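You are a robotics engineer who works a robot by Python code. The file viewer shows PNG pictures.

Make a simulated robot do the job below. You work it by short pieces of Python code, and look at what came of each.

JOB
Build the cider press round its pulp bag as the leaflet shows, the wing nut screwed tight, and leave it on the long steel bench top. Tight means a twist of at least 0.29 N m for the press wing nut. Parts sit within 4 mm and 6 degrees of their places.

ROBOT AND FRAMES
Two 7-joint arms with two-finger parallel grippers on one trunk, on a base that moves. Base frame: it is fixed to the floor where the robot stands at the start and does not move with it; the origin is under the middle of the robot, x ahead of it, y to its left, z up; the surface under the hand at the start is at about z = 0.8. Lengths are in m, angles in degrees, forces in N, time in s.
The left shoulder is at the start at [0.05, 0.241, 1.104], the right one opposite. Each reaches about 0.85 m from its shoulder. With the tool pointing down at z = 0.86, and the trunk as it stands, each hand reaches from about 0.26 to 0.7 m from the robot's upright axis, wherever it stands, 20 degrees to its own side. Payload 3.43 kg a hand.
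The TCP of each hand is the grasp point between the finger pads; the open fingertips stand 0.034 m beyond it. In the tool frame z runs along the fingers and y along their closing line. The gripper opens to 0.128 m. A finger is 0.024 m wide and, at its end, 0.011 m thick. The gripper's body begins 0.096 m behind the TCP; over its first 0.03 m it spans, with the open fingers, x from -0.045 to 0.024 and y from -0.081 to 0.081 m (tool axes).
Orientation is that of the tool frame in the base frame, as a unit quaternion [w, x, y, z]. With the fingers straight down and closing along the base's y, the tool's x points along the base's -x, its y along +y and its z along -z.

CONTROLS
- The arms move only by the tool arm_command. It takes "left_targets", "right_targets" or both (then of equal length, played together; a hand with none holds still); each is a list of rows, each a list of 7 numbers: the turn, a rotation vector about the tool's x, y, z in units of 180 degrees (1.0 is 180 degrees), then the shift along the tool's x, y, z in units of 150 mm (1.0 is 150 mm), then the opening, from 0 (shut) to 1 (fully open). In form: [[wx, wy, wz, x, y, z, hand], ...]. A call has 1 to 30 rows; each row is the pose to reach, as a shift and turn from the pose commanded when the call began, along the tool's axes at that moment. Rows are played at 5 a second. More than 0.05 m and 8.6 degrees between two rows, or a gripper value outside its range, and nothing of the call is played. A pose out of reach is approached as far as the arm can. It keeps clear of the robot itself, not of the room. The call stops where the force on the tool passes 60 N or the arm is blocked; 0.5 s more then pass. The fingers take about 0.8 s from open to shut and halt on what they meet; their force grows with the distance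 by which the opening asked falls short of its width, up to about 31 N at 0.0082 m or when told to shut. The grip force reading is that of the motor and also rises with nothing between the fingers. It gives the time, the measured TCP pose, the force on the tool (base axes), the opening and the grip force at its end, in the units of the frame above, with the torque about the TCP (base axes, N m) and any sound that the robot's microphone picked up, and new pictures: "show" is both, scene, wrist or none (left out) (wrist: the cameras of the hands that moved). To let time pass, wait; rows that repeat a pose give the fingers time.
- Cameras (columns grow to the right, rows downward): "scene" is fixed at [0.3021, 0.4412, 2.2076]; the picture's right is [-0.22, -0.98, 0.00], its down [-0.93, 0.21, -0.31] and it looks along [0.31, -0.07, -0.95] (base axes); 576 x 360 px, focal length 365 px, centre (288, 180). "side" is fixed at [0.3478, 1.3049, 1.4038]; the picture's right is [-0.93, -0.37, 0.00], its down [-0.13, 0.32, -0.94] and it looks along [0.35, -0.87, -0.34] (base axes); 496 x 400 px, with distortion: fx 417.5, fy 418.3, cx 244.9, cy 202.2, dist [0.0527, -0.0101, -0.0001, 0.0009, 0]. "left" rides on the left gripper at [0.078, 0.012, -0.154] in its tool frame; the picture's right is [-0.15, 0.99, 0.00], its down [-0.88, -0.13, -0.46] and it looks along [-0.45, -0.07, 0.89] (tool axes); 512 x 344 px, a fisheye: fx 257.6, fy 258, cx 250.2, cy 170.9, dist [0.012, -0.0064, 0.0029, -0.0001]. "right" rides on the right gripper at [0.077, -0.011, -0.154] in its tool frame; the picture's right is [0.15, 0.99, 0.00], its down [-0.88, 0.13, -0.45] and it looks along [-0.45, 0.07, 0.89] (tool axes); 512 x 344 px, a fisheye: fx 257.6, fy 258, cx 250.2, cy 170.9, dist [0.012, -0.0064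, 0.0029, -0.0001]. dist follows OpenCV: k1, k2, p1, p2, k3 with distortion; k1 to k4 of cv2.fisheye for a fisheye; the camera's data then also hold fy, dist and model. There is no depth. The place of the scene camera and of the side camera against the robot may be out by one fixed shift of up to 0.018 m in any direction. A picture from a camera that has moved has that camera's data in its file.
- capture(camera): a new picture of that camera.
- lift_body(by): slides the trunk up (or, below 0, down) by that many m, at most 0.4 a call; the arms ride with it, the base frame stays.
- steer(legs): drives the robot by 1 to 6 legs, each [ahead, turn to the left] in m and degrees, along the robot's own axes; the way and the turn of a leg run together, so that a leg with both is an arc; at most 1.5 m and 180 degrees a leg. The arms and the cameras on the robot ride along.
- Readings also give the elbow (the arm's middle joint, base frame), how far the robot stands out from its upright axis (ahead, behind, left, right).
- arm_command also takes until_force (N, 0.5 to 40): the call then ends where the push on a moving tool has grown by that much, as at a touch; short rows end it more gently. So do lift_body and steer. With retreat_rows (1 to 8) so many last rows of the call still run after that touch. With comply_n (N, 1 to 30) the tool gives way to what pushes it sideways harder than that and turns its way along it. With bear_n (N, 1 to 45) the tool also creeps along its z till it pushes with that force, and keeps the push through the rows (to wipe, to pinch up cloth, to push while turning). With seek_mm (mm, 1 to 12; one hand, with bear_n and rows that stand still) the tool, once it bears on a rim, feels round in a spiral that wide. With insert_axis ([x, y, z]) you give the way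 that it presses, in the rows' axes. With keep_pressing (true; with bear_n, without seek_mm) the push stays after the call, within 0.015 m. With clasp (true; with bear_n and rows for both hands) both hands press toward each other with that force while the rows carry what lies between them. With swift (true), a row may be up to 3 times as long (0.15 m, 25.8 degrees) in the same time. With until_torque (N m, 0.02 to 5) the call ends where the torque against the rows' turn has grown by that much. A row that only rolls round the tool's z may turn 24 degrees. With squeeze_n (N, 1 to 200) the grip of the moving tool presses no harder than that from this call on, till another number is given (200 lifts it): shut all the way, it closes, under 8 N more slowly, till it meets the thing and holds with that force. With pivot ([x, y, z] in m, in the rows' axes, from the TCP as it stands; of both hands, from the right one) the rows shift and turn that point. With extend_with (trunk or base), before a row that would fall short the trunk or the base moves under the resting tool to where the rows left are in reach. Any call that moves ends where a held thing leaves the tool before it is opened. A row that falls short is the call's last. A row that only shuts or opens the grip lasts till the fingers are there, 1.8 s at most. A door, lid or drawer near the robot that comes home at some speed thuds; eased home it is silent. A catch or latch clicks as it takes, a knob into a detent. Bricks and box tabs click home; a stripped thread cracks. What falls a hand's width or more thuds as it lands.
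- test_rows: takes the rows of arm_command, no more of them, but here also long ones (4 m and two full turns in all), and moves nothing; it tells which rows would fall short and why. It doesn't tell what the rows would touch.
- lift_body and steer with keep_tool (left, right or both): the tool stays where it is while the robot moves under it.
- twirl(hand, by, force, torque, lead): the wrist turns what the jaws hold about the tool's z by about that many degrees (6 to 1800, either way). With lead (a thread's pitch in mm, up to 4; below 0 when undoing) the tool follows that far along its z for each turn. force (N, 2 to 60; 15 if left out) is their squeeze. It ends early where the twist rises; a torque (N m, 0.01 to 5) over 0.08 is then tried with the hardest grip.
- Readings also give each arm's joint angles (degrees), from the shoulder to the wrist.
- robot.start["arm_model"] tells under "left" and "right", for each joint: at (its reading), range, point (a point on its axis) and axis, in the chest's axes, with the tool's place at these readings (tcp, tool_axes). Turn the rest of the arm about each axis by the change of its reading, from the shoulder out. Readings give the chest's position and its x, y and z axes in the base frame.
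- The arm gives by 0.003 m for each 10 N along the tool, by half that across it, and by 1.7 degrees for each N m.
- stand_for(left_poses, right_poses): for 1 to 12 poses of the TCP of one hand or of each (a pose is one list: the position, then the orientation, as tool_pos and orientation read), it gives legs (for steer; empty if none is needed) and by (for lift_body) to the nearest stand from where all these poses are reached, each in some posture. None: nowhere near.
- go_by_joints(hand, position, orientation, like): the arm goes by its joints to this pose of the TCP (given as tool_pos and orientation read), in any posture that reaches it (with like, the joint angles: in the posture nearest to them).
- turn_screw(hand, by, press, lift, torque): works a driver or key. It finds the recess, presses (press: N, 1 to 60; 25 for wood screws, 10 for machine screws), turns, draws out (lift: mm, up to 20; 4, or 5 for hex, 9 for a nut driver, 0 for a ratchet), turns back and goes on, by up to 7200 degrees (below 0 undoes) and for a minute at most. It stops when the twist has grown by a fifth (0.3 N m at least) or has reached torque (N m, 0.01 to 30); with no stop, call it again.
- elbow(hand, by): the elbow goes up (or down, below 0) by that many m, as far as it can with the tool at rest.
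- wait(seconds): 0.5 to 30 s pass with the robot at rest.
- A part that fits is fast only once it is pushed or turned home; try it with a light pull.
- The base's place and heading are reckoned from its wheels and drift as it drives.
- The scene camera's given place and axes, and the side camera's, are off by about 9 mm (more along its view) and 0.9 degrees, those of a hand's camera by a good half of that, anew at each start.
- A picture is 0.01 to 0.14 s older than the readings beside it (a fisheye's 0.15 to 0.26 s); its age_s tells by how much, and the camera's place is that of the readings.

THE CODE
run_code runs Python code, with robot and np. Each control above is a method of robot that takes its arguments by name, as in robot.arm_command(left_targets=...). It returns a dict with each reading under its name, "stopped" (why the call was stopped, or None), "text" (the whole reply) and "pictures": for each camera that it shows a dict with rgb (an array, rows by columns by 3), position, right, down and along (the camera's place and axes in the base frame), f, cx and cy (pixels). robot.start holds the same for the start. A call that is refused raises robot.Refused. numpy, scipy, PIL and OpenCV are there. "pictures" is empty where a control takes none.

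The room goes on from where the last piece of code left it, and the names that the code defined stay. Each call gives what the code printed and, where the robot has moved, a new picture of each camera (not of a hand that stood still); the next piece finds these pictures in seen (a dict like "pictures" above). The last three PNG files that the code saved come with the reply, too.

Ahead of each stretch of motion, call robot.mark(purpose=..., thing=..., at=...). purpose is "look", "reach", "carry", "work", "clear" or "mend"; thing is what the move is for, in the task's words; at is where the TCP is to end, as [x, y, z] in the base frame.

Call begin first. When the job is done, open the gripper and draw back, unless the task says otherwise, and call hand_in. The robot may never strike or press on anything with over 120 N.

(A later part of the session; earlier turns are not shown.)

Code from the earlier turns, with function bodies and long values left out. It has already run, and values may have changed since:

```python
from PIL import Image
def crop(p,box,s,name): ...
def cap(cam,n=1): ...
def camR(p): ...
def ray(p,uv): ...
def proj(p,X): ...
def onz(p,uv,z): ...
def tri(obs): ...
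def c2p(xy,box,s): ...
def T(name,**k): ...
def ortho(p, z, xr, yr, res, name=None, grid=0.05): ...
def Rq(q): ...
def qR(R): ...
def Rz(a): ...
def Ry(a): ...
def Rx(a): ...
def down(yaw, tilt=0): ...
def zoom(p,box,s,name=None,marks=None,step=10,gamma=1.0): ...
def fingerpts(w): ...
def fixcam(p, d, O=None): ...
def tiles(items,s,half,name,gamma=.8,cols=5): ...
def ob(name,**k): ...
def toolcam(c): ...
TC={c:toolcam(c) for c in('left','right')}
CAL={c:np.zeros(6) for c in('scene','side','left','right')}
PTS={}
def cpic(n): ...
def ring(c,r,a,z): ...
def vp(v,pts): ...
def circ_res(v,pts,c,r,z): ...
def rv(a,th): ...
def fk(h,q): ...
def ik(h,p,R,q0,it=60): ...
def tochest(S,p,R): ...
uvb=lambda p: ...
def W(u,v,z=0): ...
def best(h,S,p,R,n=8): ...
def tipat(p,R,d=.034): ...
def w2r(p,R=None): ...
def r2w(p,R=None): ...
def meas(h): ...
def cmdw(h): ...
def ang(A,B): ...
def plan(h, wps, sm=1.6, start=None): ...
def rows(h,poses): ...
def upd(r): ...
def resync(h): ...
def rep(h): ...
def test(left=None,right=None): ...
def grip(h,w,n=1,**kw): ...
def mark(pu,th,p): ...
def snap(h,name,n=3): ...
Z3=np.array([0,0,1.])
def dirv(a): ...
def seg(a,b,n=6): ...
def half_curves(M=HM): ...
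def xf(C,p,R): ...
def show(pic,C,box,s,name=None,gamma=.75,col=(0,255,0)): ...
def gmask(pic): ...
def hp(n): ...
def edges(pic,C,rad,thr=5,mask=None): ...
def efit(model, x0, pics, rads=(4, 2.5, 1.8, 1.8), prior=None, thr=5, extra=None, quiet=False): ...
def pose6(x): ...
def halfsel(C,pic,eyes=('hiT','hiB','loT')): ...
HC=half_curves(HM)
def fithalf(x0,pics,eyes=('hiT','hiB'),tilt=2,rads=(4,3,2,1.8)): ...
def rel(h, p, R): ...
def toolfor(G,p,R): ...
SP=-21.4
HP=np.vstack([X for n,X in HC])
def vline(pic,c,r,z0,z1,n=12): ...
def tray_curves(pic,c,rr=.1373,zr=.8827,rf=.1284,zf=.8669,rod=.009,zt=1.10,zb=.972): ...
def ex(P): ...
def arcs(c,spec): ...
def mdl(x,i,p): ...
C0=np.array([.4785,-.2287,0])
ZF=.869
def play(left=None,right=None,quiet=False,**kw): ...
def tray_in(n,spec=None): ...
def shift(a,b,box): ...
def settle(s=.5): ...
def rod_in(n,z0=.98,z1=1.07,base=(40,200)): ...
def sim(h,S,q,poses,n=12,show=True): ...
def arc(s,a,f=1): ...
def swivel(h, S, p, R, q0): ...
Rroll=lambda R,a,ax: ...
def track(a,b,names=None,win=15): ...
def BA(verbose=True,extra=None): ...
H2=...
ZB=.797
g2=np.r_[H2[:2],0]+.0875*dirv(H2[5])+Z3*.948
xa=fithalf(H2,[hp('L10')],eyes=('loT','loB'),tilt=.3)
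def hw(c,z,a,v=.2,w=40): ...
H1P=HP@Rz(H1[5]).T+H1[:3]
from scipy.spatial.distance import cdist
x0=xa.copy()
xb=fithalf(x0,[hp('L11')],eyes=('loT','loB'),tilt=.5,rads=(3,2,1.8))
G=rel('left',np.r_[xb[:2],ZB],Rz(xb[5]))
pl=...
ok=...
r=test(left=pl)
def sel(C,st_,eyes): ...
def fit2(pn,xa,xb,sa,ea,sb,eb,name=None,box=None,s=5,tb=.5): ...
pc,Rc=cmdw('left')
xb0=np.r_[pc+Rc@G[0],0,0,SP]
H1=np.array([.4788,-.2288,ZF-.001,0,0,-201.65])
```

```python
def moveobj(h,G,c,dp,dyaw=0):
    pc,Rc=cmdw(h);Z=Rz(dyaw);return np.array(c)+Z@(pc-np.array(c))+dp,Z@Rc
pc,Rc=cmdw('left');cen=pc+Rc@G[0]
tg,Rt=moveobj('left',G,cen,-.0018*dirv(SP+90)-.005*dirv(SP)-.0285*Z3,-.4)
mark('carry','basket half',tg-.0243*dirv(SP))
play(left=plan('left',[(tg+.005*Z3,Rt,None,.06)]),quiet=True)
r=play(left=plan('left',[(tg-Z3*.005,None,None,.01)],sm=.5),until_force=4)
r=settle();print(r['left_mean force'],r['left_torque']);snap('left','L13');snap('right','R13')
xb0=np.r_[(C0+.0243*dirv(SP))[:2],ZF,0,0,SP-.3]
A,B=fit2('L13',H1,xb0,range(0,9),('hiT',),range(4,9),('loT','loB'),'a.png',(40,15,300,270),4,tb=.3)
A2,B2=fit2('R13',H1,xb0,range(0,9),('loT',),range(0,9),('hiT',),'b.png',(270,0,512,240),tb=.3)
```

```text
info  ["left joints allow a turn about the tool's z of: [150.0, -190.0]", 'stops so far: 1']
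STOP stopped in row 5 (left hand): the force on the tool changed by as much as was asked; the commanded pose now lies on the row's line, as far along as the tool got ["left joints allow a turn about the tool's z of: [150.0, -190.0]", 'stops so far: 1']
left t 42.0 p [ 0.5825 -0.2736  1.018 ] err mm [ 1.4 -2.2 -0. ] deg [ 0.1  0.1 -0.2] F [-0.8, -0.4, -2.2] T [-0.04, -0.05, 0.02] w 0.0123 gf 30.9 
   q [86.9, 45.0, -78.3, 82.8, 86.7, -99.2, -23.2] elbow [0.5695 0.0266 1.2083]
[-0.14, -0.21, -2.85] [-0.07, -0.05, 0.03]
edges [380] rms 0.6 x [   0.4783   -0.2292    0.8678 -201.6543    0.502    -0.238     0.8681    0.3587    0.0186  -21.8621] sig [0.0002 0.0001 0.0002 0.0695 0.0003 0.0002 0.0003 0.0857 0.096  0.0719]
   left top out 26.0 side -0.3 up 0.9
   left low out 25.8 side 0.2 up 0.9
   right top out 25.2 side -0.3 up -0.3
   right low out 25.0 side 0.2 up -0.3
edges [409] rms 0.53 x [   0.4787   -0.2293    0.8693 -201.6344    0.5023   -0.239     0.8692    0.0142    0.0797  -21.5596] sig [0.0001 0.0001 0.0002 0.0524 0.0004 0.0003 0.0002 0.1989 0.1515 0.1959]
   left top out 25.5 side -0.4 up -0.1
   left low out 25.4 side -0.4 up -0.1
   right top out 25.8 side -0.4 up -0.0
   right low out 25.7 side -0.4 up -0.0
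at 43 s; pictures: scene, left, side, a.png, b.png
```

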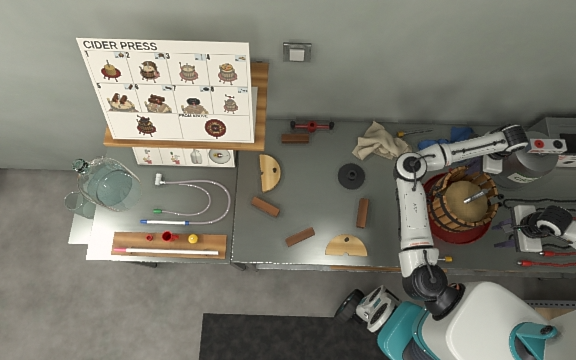

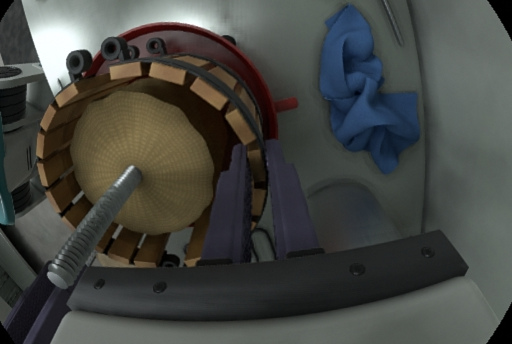

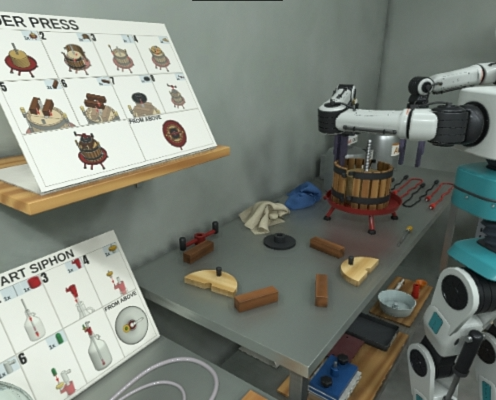

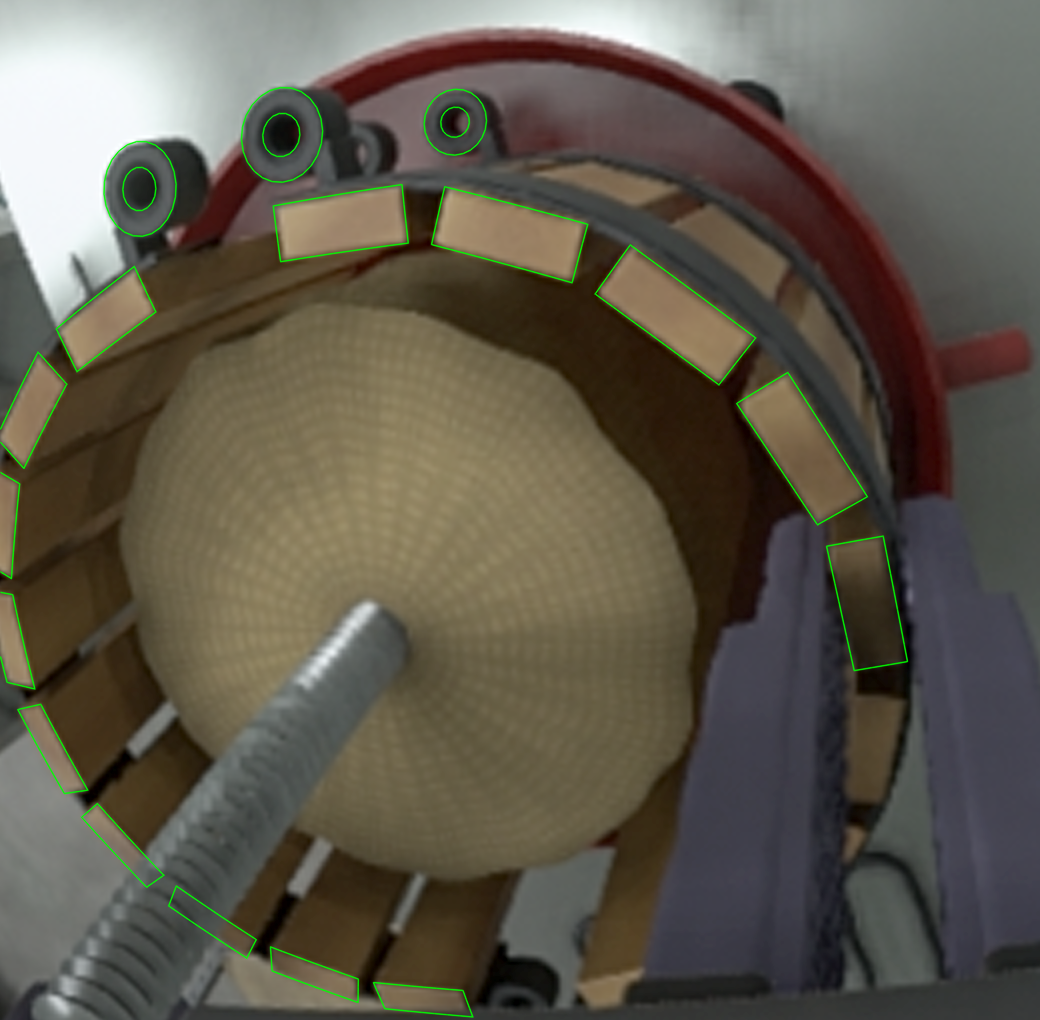

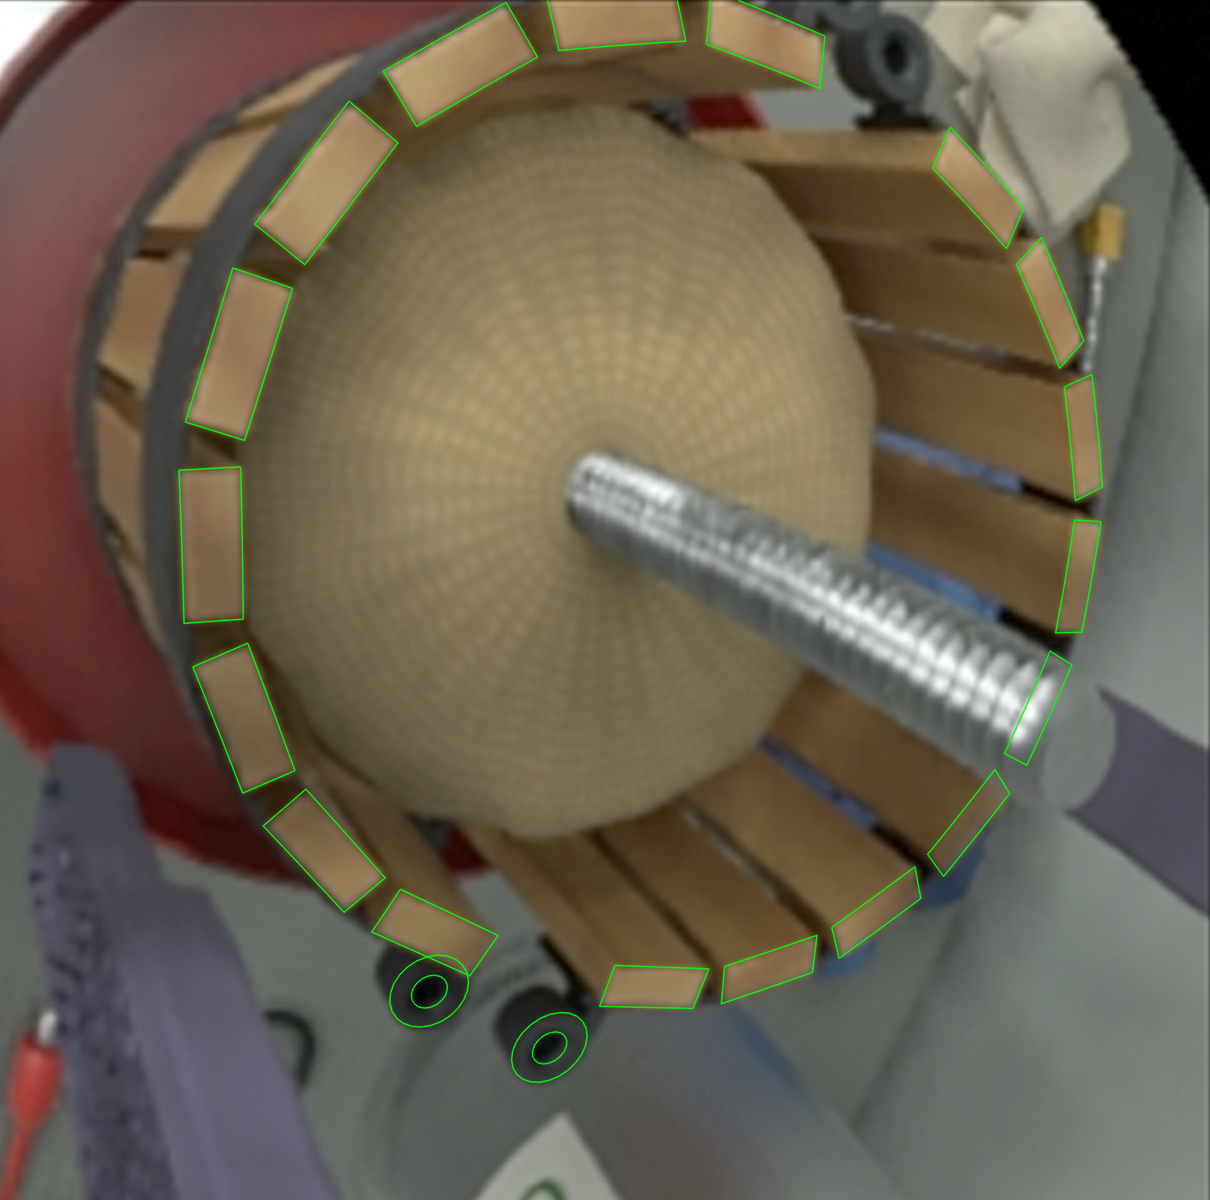

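```python
pc,Rc=cmdw('left');tg=pc-.0253*dirv(SP)+.0003*dirv(SP+90)-.0002*Z3
mark('carry','basket half',tg)
r=play(left=plan('left',[(tg,None,None,.022)],sm=1),until_force=6)
r=settle();print(r['left_mean force'],r['left_torque']);snap('left','L14');snap('right','R14')
xb0=np.r_[C0[0],-.2292,ZF,0,0,SP-.3]
A,B=fit2('L14',H1,xb0,range(0,9),('hiT','hiB'),range(4,9),(),'a.png',(30,15,300,270),5,tb=.2)
A2,B2=fit2('R14',H1,xb0,range(0,9),(),range(0,9),('hiT',),'b.png',(270,0,512,240),tb=.2)
```

```text
info  ["left joints allow a turn about the tool's z of: [150.0, -190.0]", 'stops so far: 1']
left t 44.3 p [ 0.5591 -0.2616  1.0197] err mm [1.6 0.3 1.9] deg [ 0.   0.  -0.2] F [0.1, 0.5, -3.8] T [-0.03, -0.16, -0.01] w 0.0123 gf 31.5 
   q [86.2, 47.0, -77.6, 90.0, 87.3, -99.6, -18.2] elbow [0.5709 0.0338 1.2067]
[0.01, -0.12, -3.05] [0.14, -0.06, -0.05]
edges [344] rms 0.62 x [   0.4787   -0.2283    0.8692 -201.6913    0.4792   -0.2278    0.8689   -0.0819   -0.028   -21.7726] sig [0.0001 0.0001 0.0001 0.0565 0.0005 0.0005 0.0004 0.1732 0.1904 0.0951]
   left top out 0.3 side 0.8 up -0.4
   left low out 0.4 side 0.7 up -0.4
   right top out 0.0 side 0.8 up -0.2
   right low out 0.1 side 0.7 up -0.2
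edges [364] rms 0.47 x [   0.4788   -0.2294    0.8691 -201.5987    0.4791   -0.2286    0.8691   -0.0327    0.0508  -21.5959] sig [0.0001 0.0001 0.0002 0.0576 0.0003 0.0003 0.0002 0.1626 0.1346 0.1448]
   left top out 0.0 side 0.9 up -0.2
   left low out -0.0 side 0.8 up -0.2
   right top out 0.0 side 0.9 up 0.0
   right low out -0.0 side 0.8 up 0.0
at 45 s; pictures: scene, left, side, a.png, b.png
```

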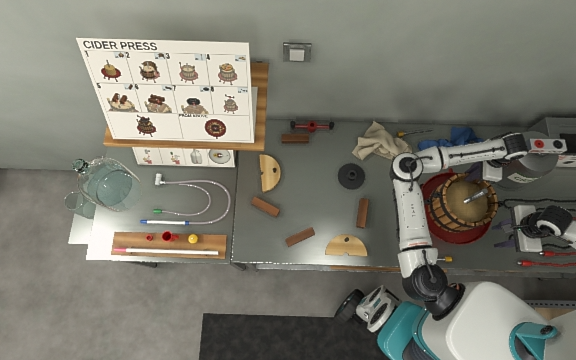

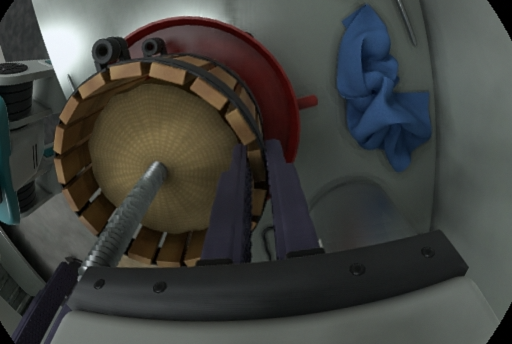

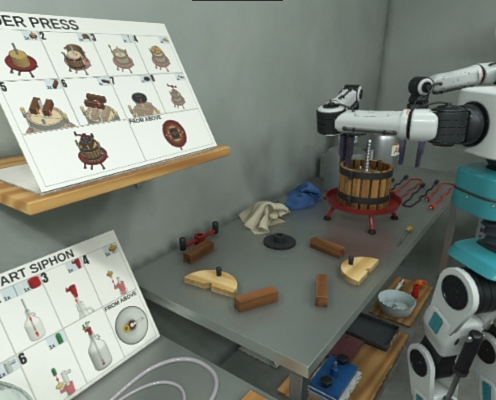

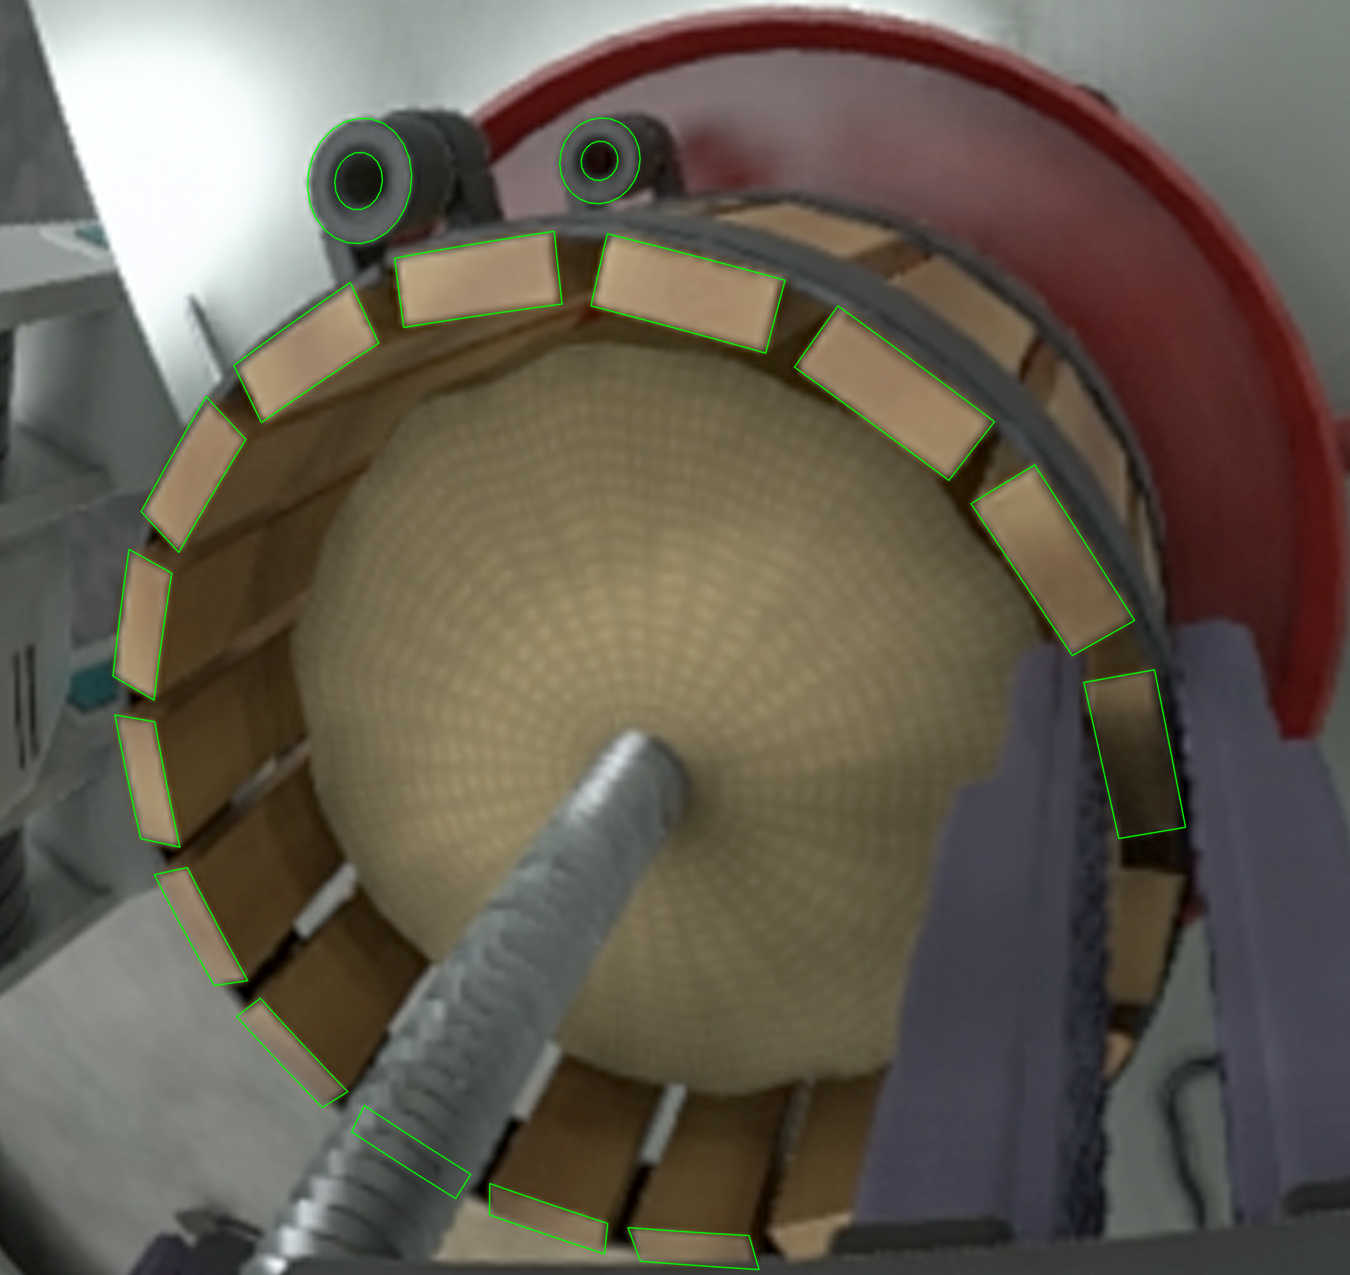

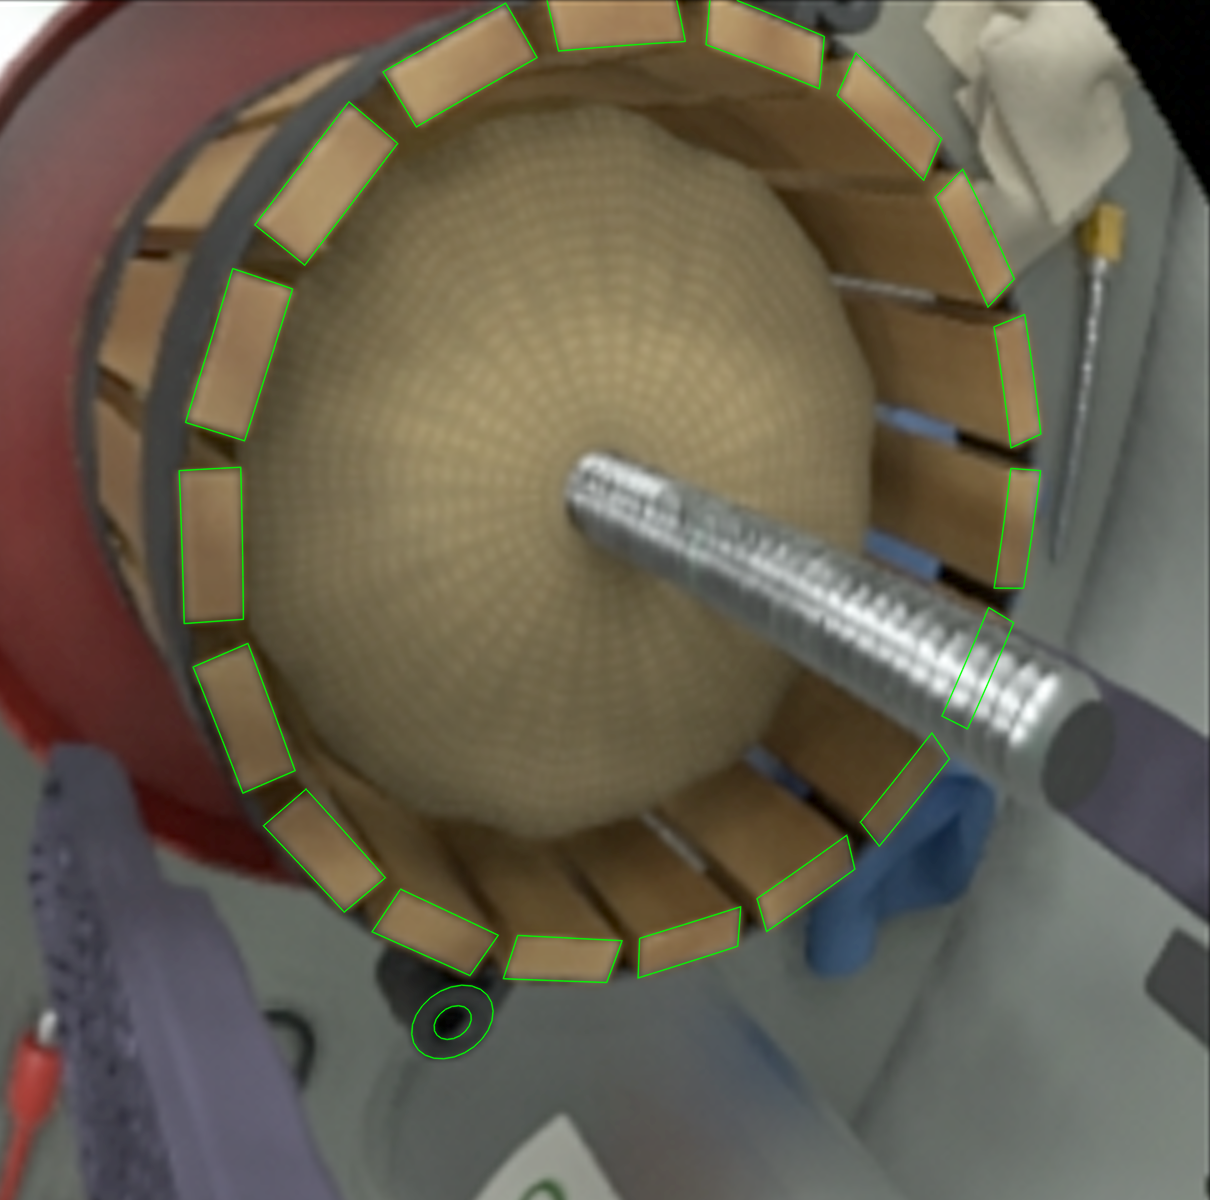

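```python
pc,Rc=cmdw('left');tg=pc-.0008*dirv(SP+90)-.0004*Z3
mark('carry','basket half',tg)
play(left=[(tg,Rc,0),(tg,Rc,0)],quiet=True)
mark('clear','basket half',tg)
grip('left',.03)
snap('left','L15');snap('right','R15')
A,B=fit2('L15',H1,xb0,range(0,9),('hiT','hiB'),range(2,9),(),tb=.05)
A2,B2=fit2('R15',H1,xb0,range(0,9),(),range(0,9),('hiT',),tb=.05)
# pin model
def cylsil(pic,a,b,r,n=8):
    a=np.array(a,float);b=np.array(b,float);d=(b-a)/np.linalg.norm(b-a);v=(a+b)/2-pic['position'];t=np.cross(d,v);t/=np.linalg.norm(t)
    return [seg(a+s*r*t,b+s*r*t,n) for s in(1,-1)]
def circ3(c,d,r,a0=0,a1=360,st_=20,ref=None):
    d=d/np.linalg.norm(d);u=np.cross(d,[.3,.2,1] if ref is None else ref);u/=np.linalg.norm(u);w=np.cross(d,u);a=np.radians(np.arange(a0,a1+.1,st_))
    return c+r*(np.cos(a)[:,None]*u+np.sin(a)[:,None]*w)
PM=dict(rh=.0085,lh=.022,rc=.005,lc=.007,rs=.003,L=.143)
def pin_curves(pic,c,d,M=None,caps=True):
    M=M or PM;d=np.array(d)/np.linalg.norm(d);c=np.array(c);h=M['lh']/2
    C=[('h',l) for l in cylsil(pic,c-h*d,c+h*d,M['rh'],6)]+[('s',l) for l in cylsil(pic,c+(h+M['lc']+.004)*d,c+(M['L']-.006)*d,M['rs'],24)]
    if caps: C+=[('c0',circ3(c-h*d,d,M['rh'])),('c1',circ3(c+h*d,d,M['rh'])),('col',circ3(c+(h+M['lc'])*d,d,M['rc'])),('tip',circ3(c+M['L']*d,d,.001))]
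    return C
pA=PTS['pinA_head'];dA=PTS['pinA_tip']+[0,0,.002]-pA;print(np.linalg.norm(dA));dA/=np.linalg.norm(dA)
ims=[show(hp(n),pin_curves(hp(n),pA,dA),b,9) for n,b in(('R3',(180,0,225,120)),('R7',(165,0,210,120)),('R8',(198,0,243,120)))]
Image.fromarray(np.hstack(ims)).save('a.png')
ims=[zoom(hp(n),b,9,gamma=.8) for n,b in(('R3',(180,0,225,120)),('R7',(165,0,210,120)),('R8',(198,0,243,120)))]
Image.fromarray(np.hstack(ims)).save('b.png')
```

```text
info  ["left joints allow a turn about the tool's z of: [150.0, -190.0]", 'stops so far: 1']
info  ['left_mean force: [-0.02, 0.13, -1.3]', 'right_mean force: [0.26, -0.27, -0.01]', "left joints allow a turn about the tool's z of: [150.0, -190.0]", 'stops so far: 1']
left t 46.0 p [ 0.5584 -0.2622  1.0182] err mm [1.2 0.5 0.8] deg [ 0.   0.  -0.2] F [0.2, 0.4, 0.3] T [-0.01, 0.0, -0.03] w 0.0303 gf 0.1 
   q [86.1, 46.9, -77.6, 89.9, 87.3, -99.6, -18.1] elbow [0.5721 0.0337 1.2075]
edges [384] rms 0.64 x [   0.4791   -0.228     0.8688 -201.6315    0.4786   -0.2282    0.869    -0.0194    0.0003  -21.7768] sig [0.0001 0.0001 0.0001 0.0558 0.0001 0.0002 0.0002 0.0485 0.0497 0.0689]
   left top out -0.1 side -0.4 up 0.1
   left low out -0.1 side -0.4 up 0.1
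   right top out -0.6 side -0.4 up 0.2
   right low out -0.6 side -0.4 up 0.2
edges [364] rms 0.5 x [   0.4788   -0.2291    0.8692 -201.6194    0.4783   -0.2291    0.8689   -0.0027    0.0046  -21.5494] sig [0.0001 0.0001 0.0002 0.0589 0.0002 0.0001 0.0002 0.0492 0.0481 0.0726]
   left top out -0.5 side -0.2 up -0.3
   left low out -0.6 side -0.2 up -0.3
   right top out -0.3 side -0.2 up -0.3
   right low out -0.3 side -0.2 up -0.3
0.14435595129537543
at 46 s; pictures: scene, left, side, a.png, b.png
```

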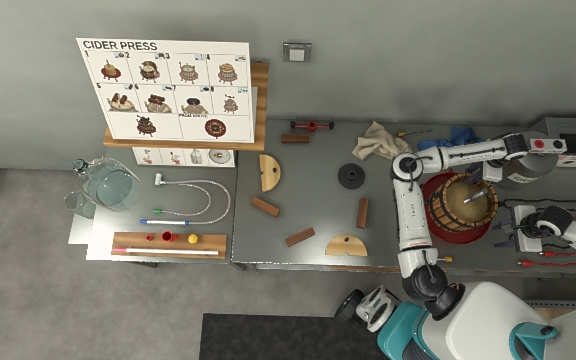

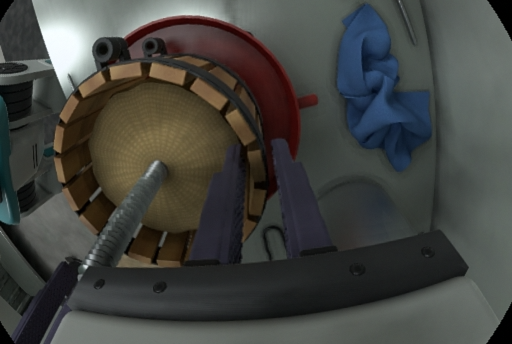

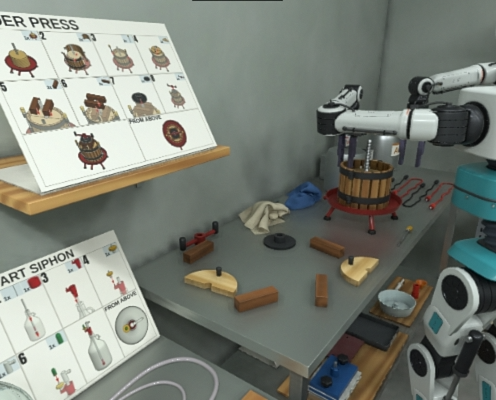

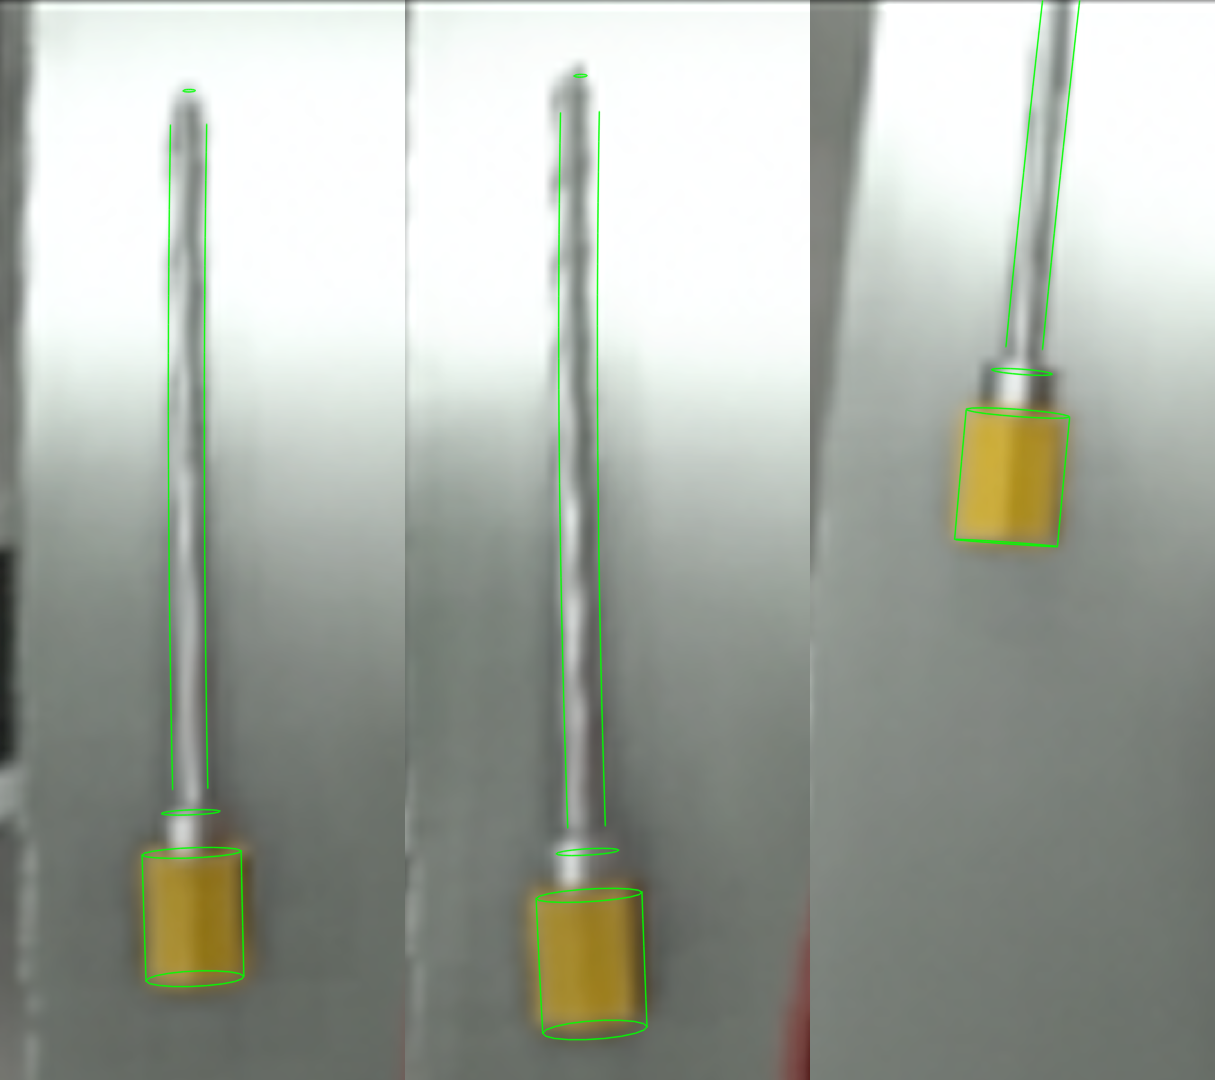

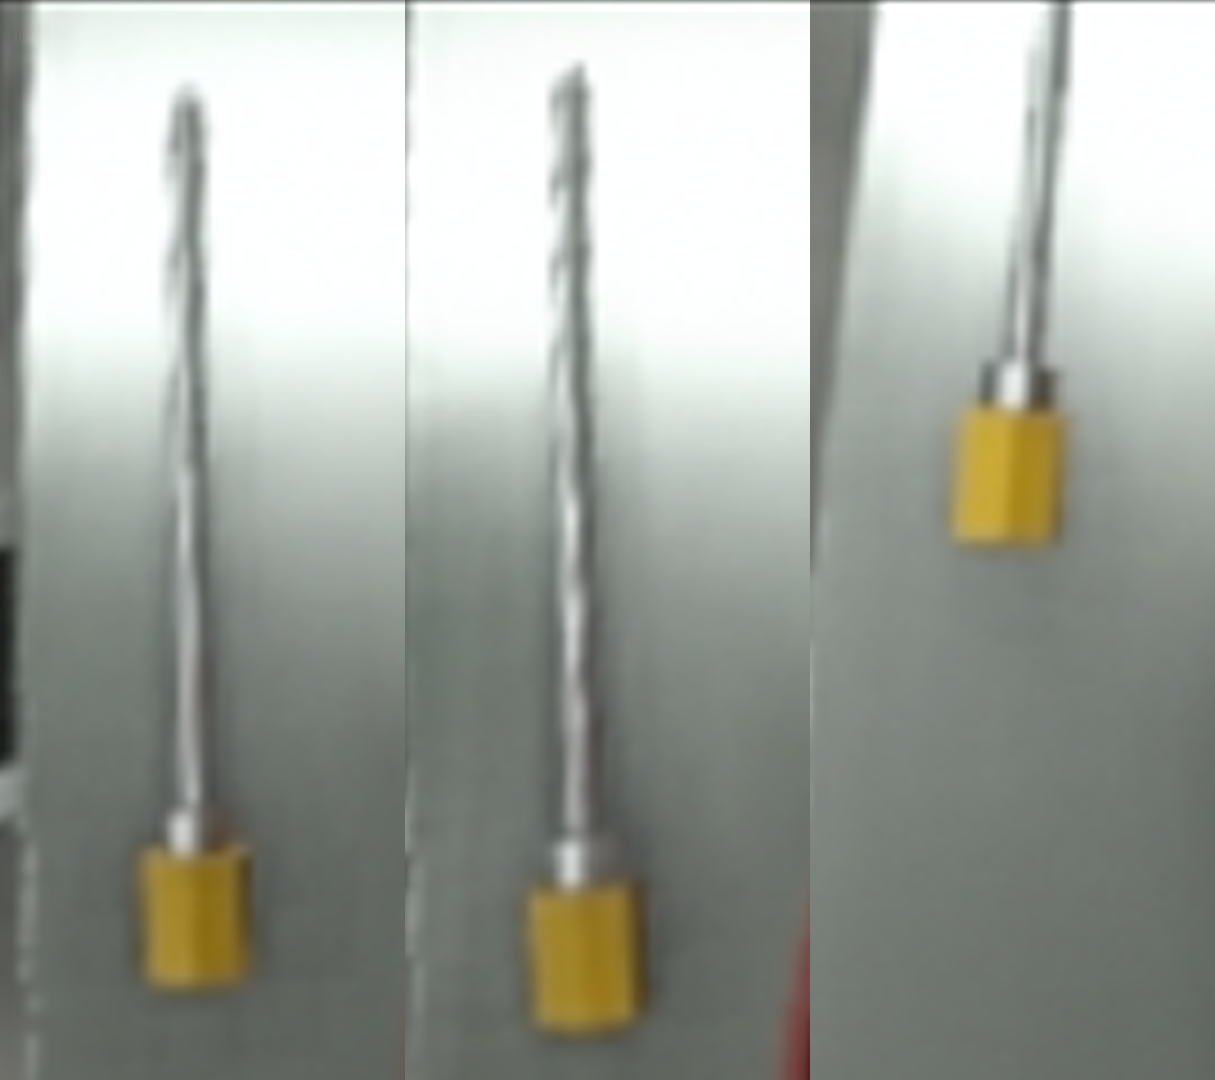

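```python
H1=np.array([.4789,-.2287,ZF,0,0,-201.62]);H2=np.array([.4785,-.2288,ZF,0,0,-21.65]);C0=np.array([.4787,-.2287,0])
L=[('v',seg(W(-.5,v,ZB),W(.7,v,ZB),60)) for v in(.58,.60,.62,.64)]
show(hp('L12'),L,(300,0,512,250),5,'a.png',gamma=.7)
show(cpic('sd8'),L,(100,150,340,300),6,'b.png',gamma=.7)
show(cpic('sc8'),L,(260,100,480,175),7,'c.png',gamma=.7)
tcR=fixcam(TC['right'],CAL['right']);tcL=fixcam(TC['left'],CAL['left'])
for nm,tc,uvs in(('R',tcR,[(75,233),(49,270),(424,270),(440,304)]),('L',tcL,[(440,229),(468,267),(86,267),(67,304)])):
    print(nm,onz(tc,uvs,-.096))
    d=ray(tc,uvs);print(tc['position']+d*((.024-tc['position'][0])/d[:,0])[:,None])
```

```text
R [[ 0.022  -0.0627 -0.096 ]
 [-0.0068 -0.0875 -0.096 ]
 [ 0.0194  0.0684 -0.096 ]
 [-0.0099  0.1028 -0.096 ]]
[[ 0.024  -0.0609 -0.0979]
 [ 0.024  -0.0608 -0.1151]
 [ 0.024   0.0626 -0.1001]
 [ 0.024   0.0608 -0.1163]]
L [[ 0.0221  0.0633 -0.096 ]
 [-0.008   0.0916 -0.096 ]
 [ 0.0215 -0.0636 -0.096 ]
 [-0.0085 -0.0991 -0.096 ]]
[[ 0.024   0.0616 -0.0977]
 [ 0.024   0.0614 -0.1154]
 [ 0.024  -0.0604 -0.0983]
 [ 0.024  -0.0594 -0.1155]]
at 46 s; pictures: a.png, b.png, c.png
```

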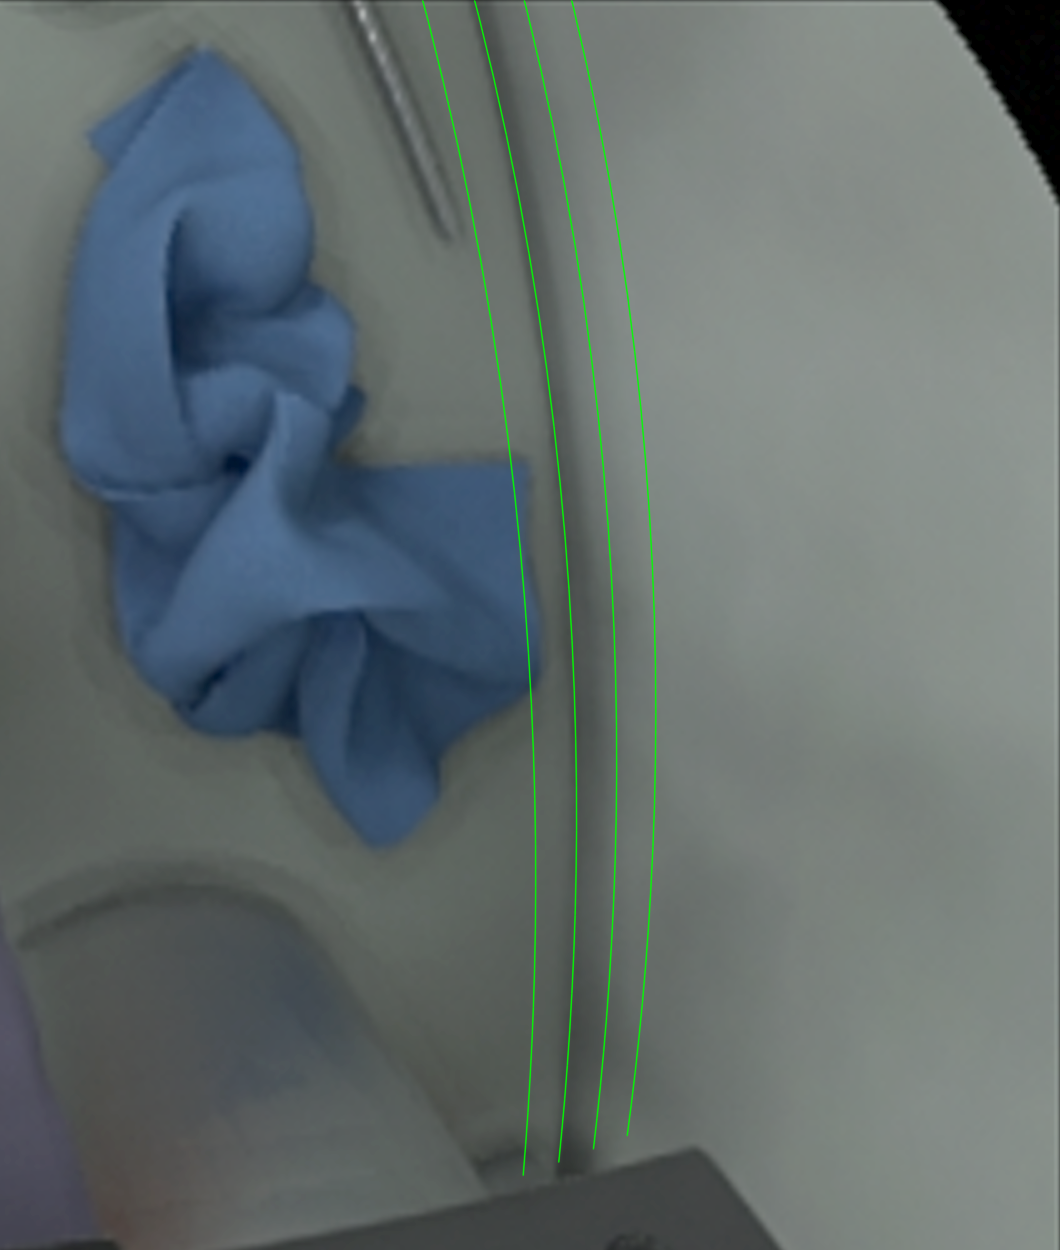

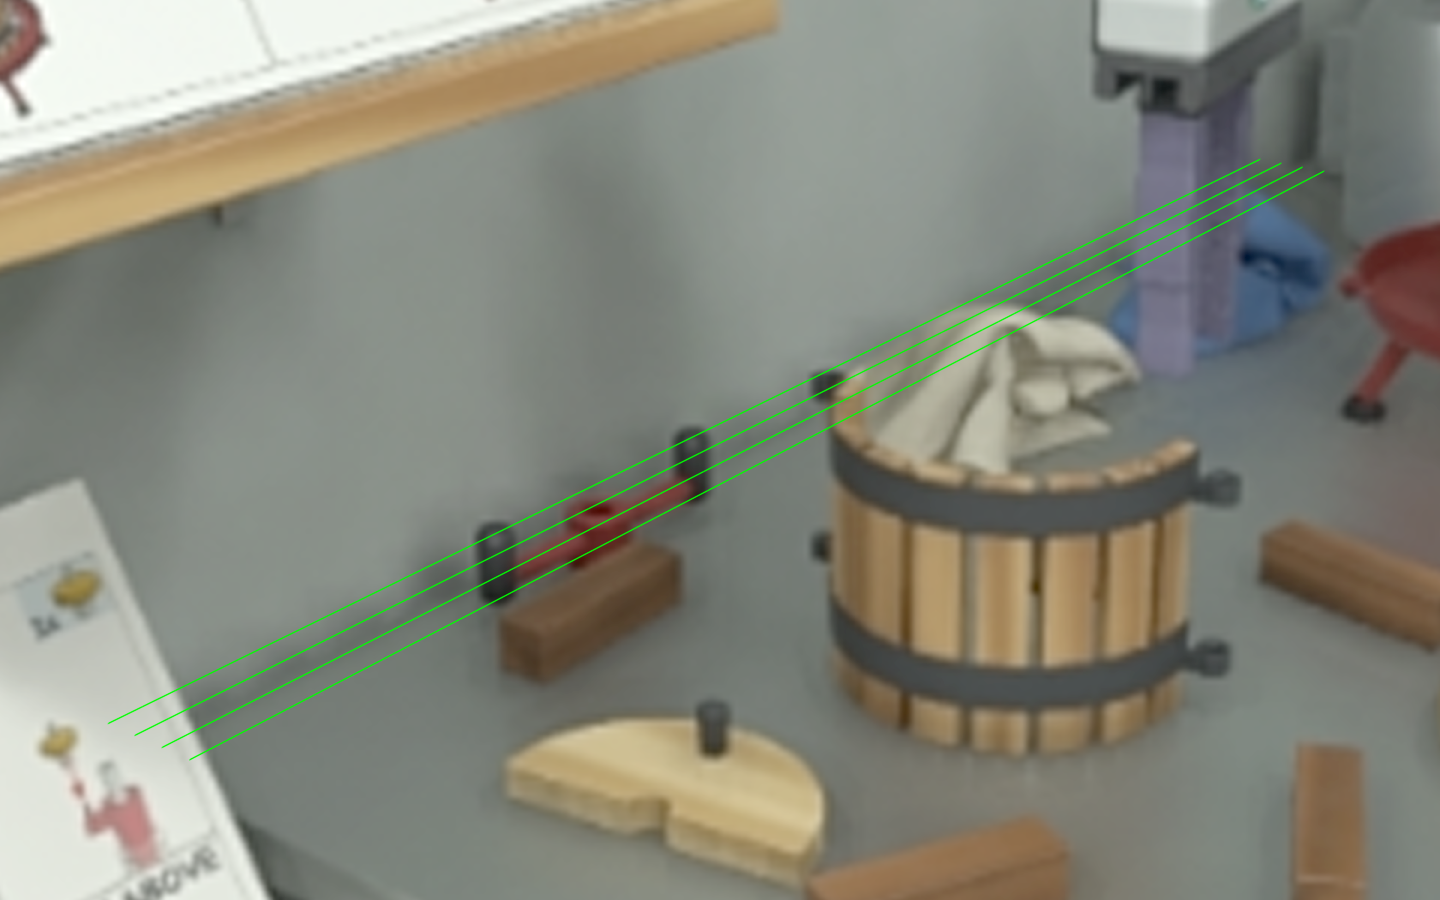

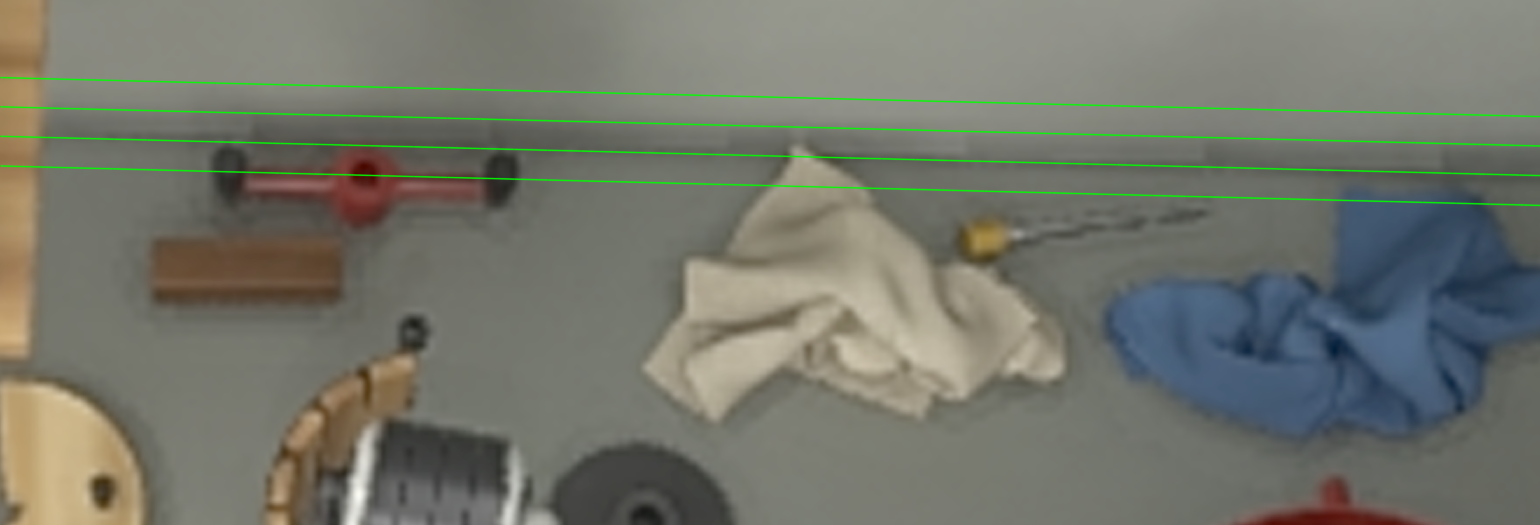

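```python
PM.update(rh=.009,lh=.023,rc=.006,L=.144)
aA=dirv(77.4);RA=down(77.4-180,-45)
tipA=np.r_[PTS['pinA_head'][:2],ZB+.010]+.0055*aA
gA=tipA-RA[:,2]*.033
pc,Rc=cmdw('left')
plL=plan('left',[(pc+Z3*.045,None,None,.12),((.66,-.22,1.05),down(-104,5),.036,.17),((.755,-.185,.945),down(-96,12),.036,.15)])
plR=plan('right',[((.305,-.245,.93),down(-102.6,-32),.04,.17),(gA+Z3*.012,RA,.04,.12)])
test(left=plL,right=plR)
mark('reach','pin',gA)
play(left=plL,right=plR);settle()
snap('left','L16');snap('right','R16')
show(hp('R16'),pin_curves(hp('R16'),pA,dA),(190,0,330,200),6,'a.png')
pB=PTS['pinB_head'];dB=PTS['pinB_tip']-pB;dB[2]=-.008;dB/=np.linalg.norm(dB)
c=proj(hp('L16'),pB)[0].astype(int);show(hp('L16'),pin_curves(hp('L16'),pB,dB),(c[0]-90,c[1]-100,c[0]+70,c[1]+110),6,'b.png');
```

```text
12 rows: every row is in reach
info  ["left joints allow a turn about the tool's z of: [130.0, -210.0]", "right joints allow a turn about the tool's z of: [300.0, -100.0]", 'stops so far: 1']
left t 49.0 p [ 0.7565 -0.1869  0.946 ] err mm [ 1.5 -1.9  1. ] deg [-0.2  0.2  0.1] F [-0.1, -0.3, 0.1] T [0.04, -0.03, -0.02] w 0.0355 gf 0.1 
   q [75.0, 57.9, -72.3, 60.6, 88.7, -81.3, -41.2] elbow [0.5729 0.0955 1.1773]
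right t 49.0 p [ 0.3023 -0.1943  0.8427] err mm [ 0.4 -2.2  0.4] deg [-0.1  0.4 -0. ] F [0.0, 0.6, 0.4] T [-0.01, 0.0, -0.01] w 0.0407 gf 0.0 
   q [67.8, 14.1, -100.3, 86.8, -66.4, 53.4, -74.6] elbow [-0.0032 -0.4534  1.1022]
at 50 s; pictures: scene, right, left, side, a.png, b.png
```

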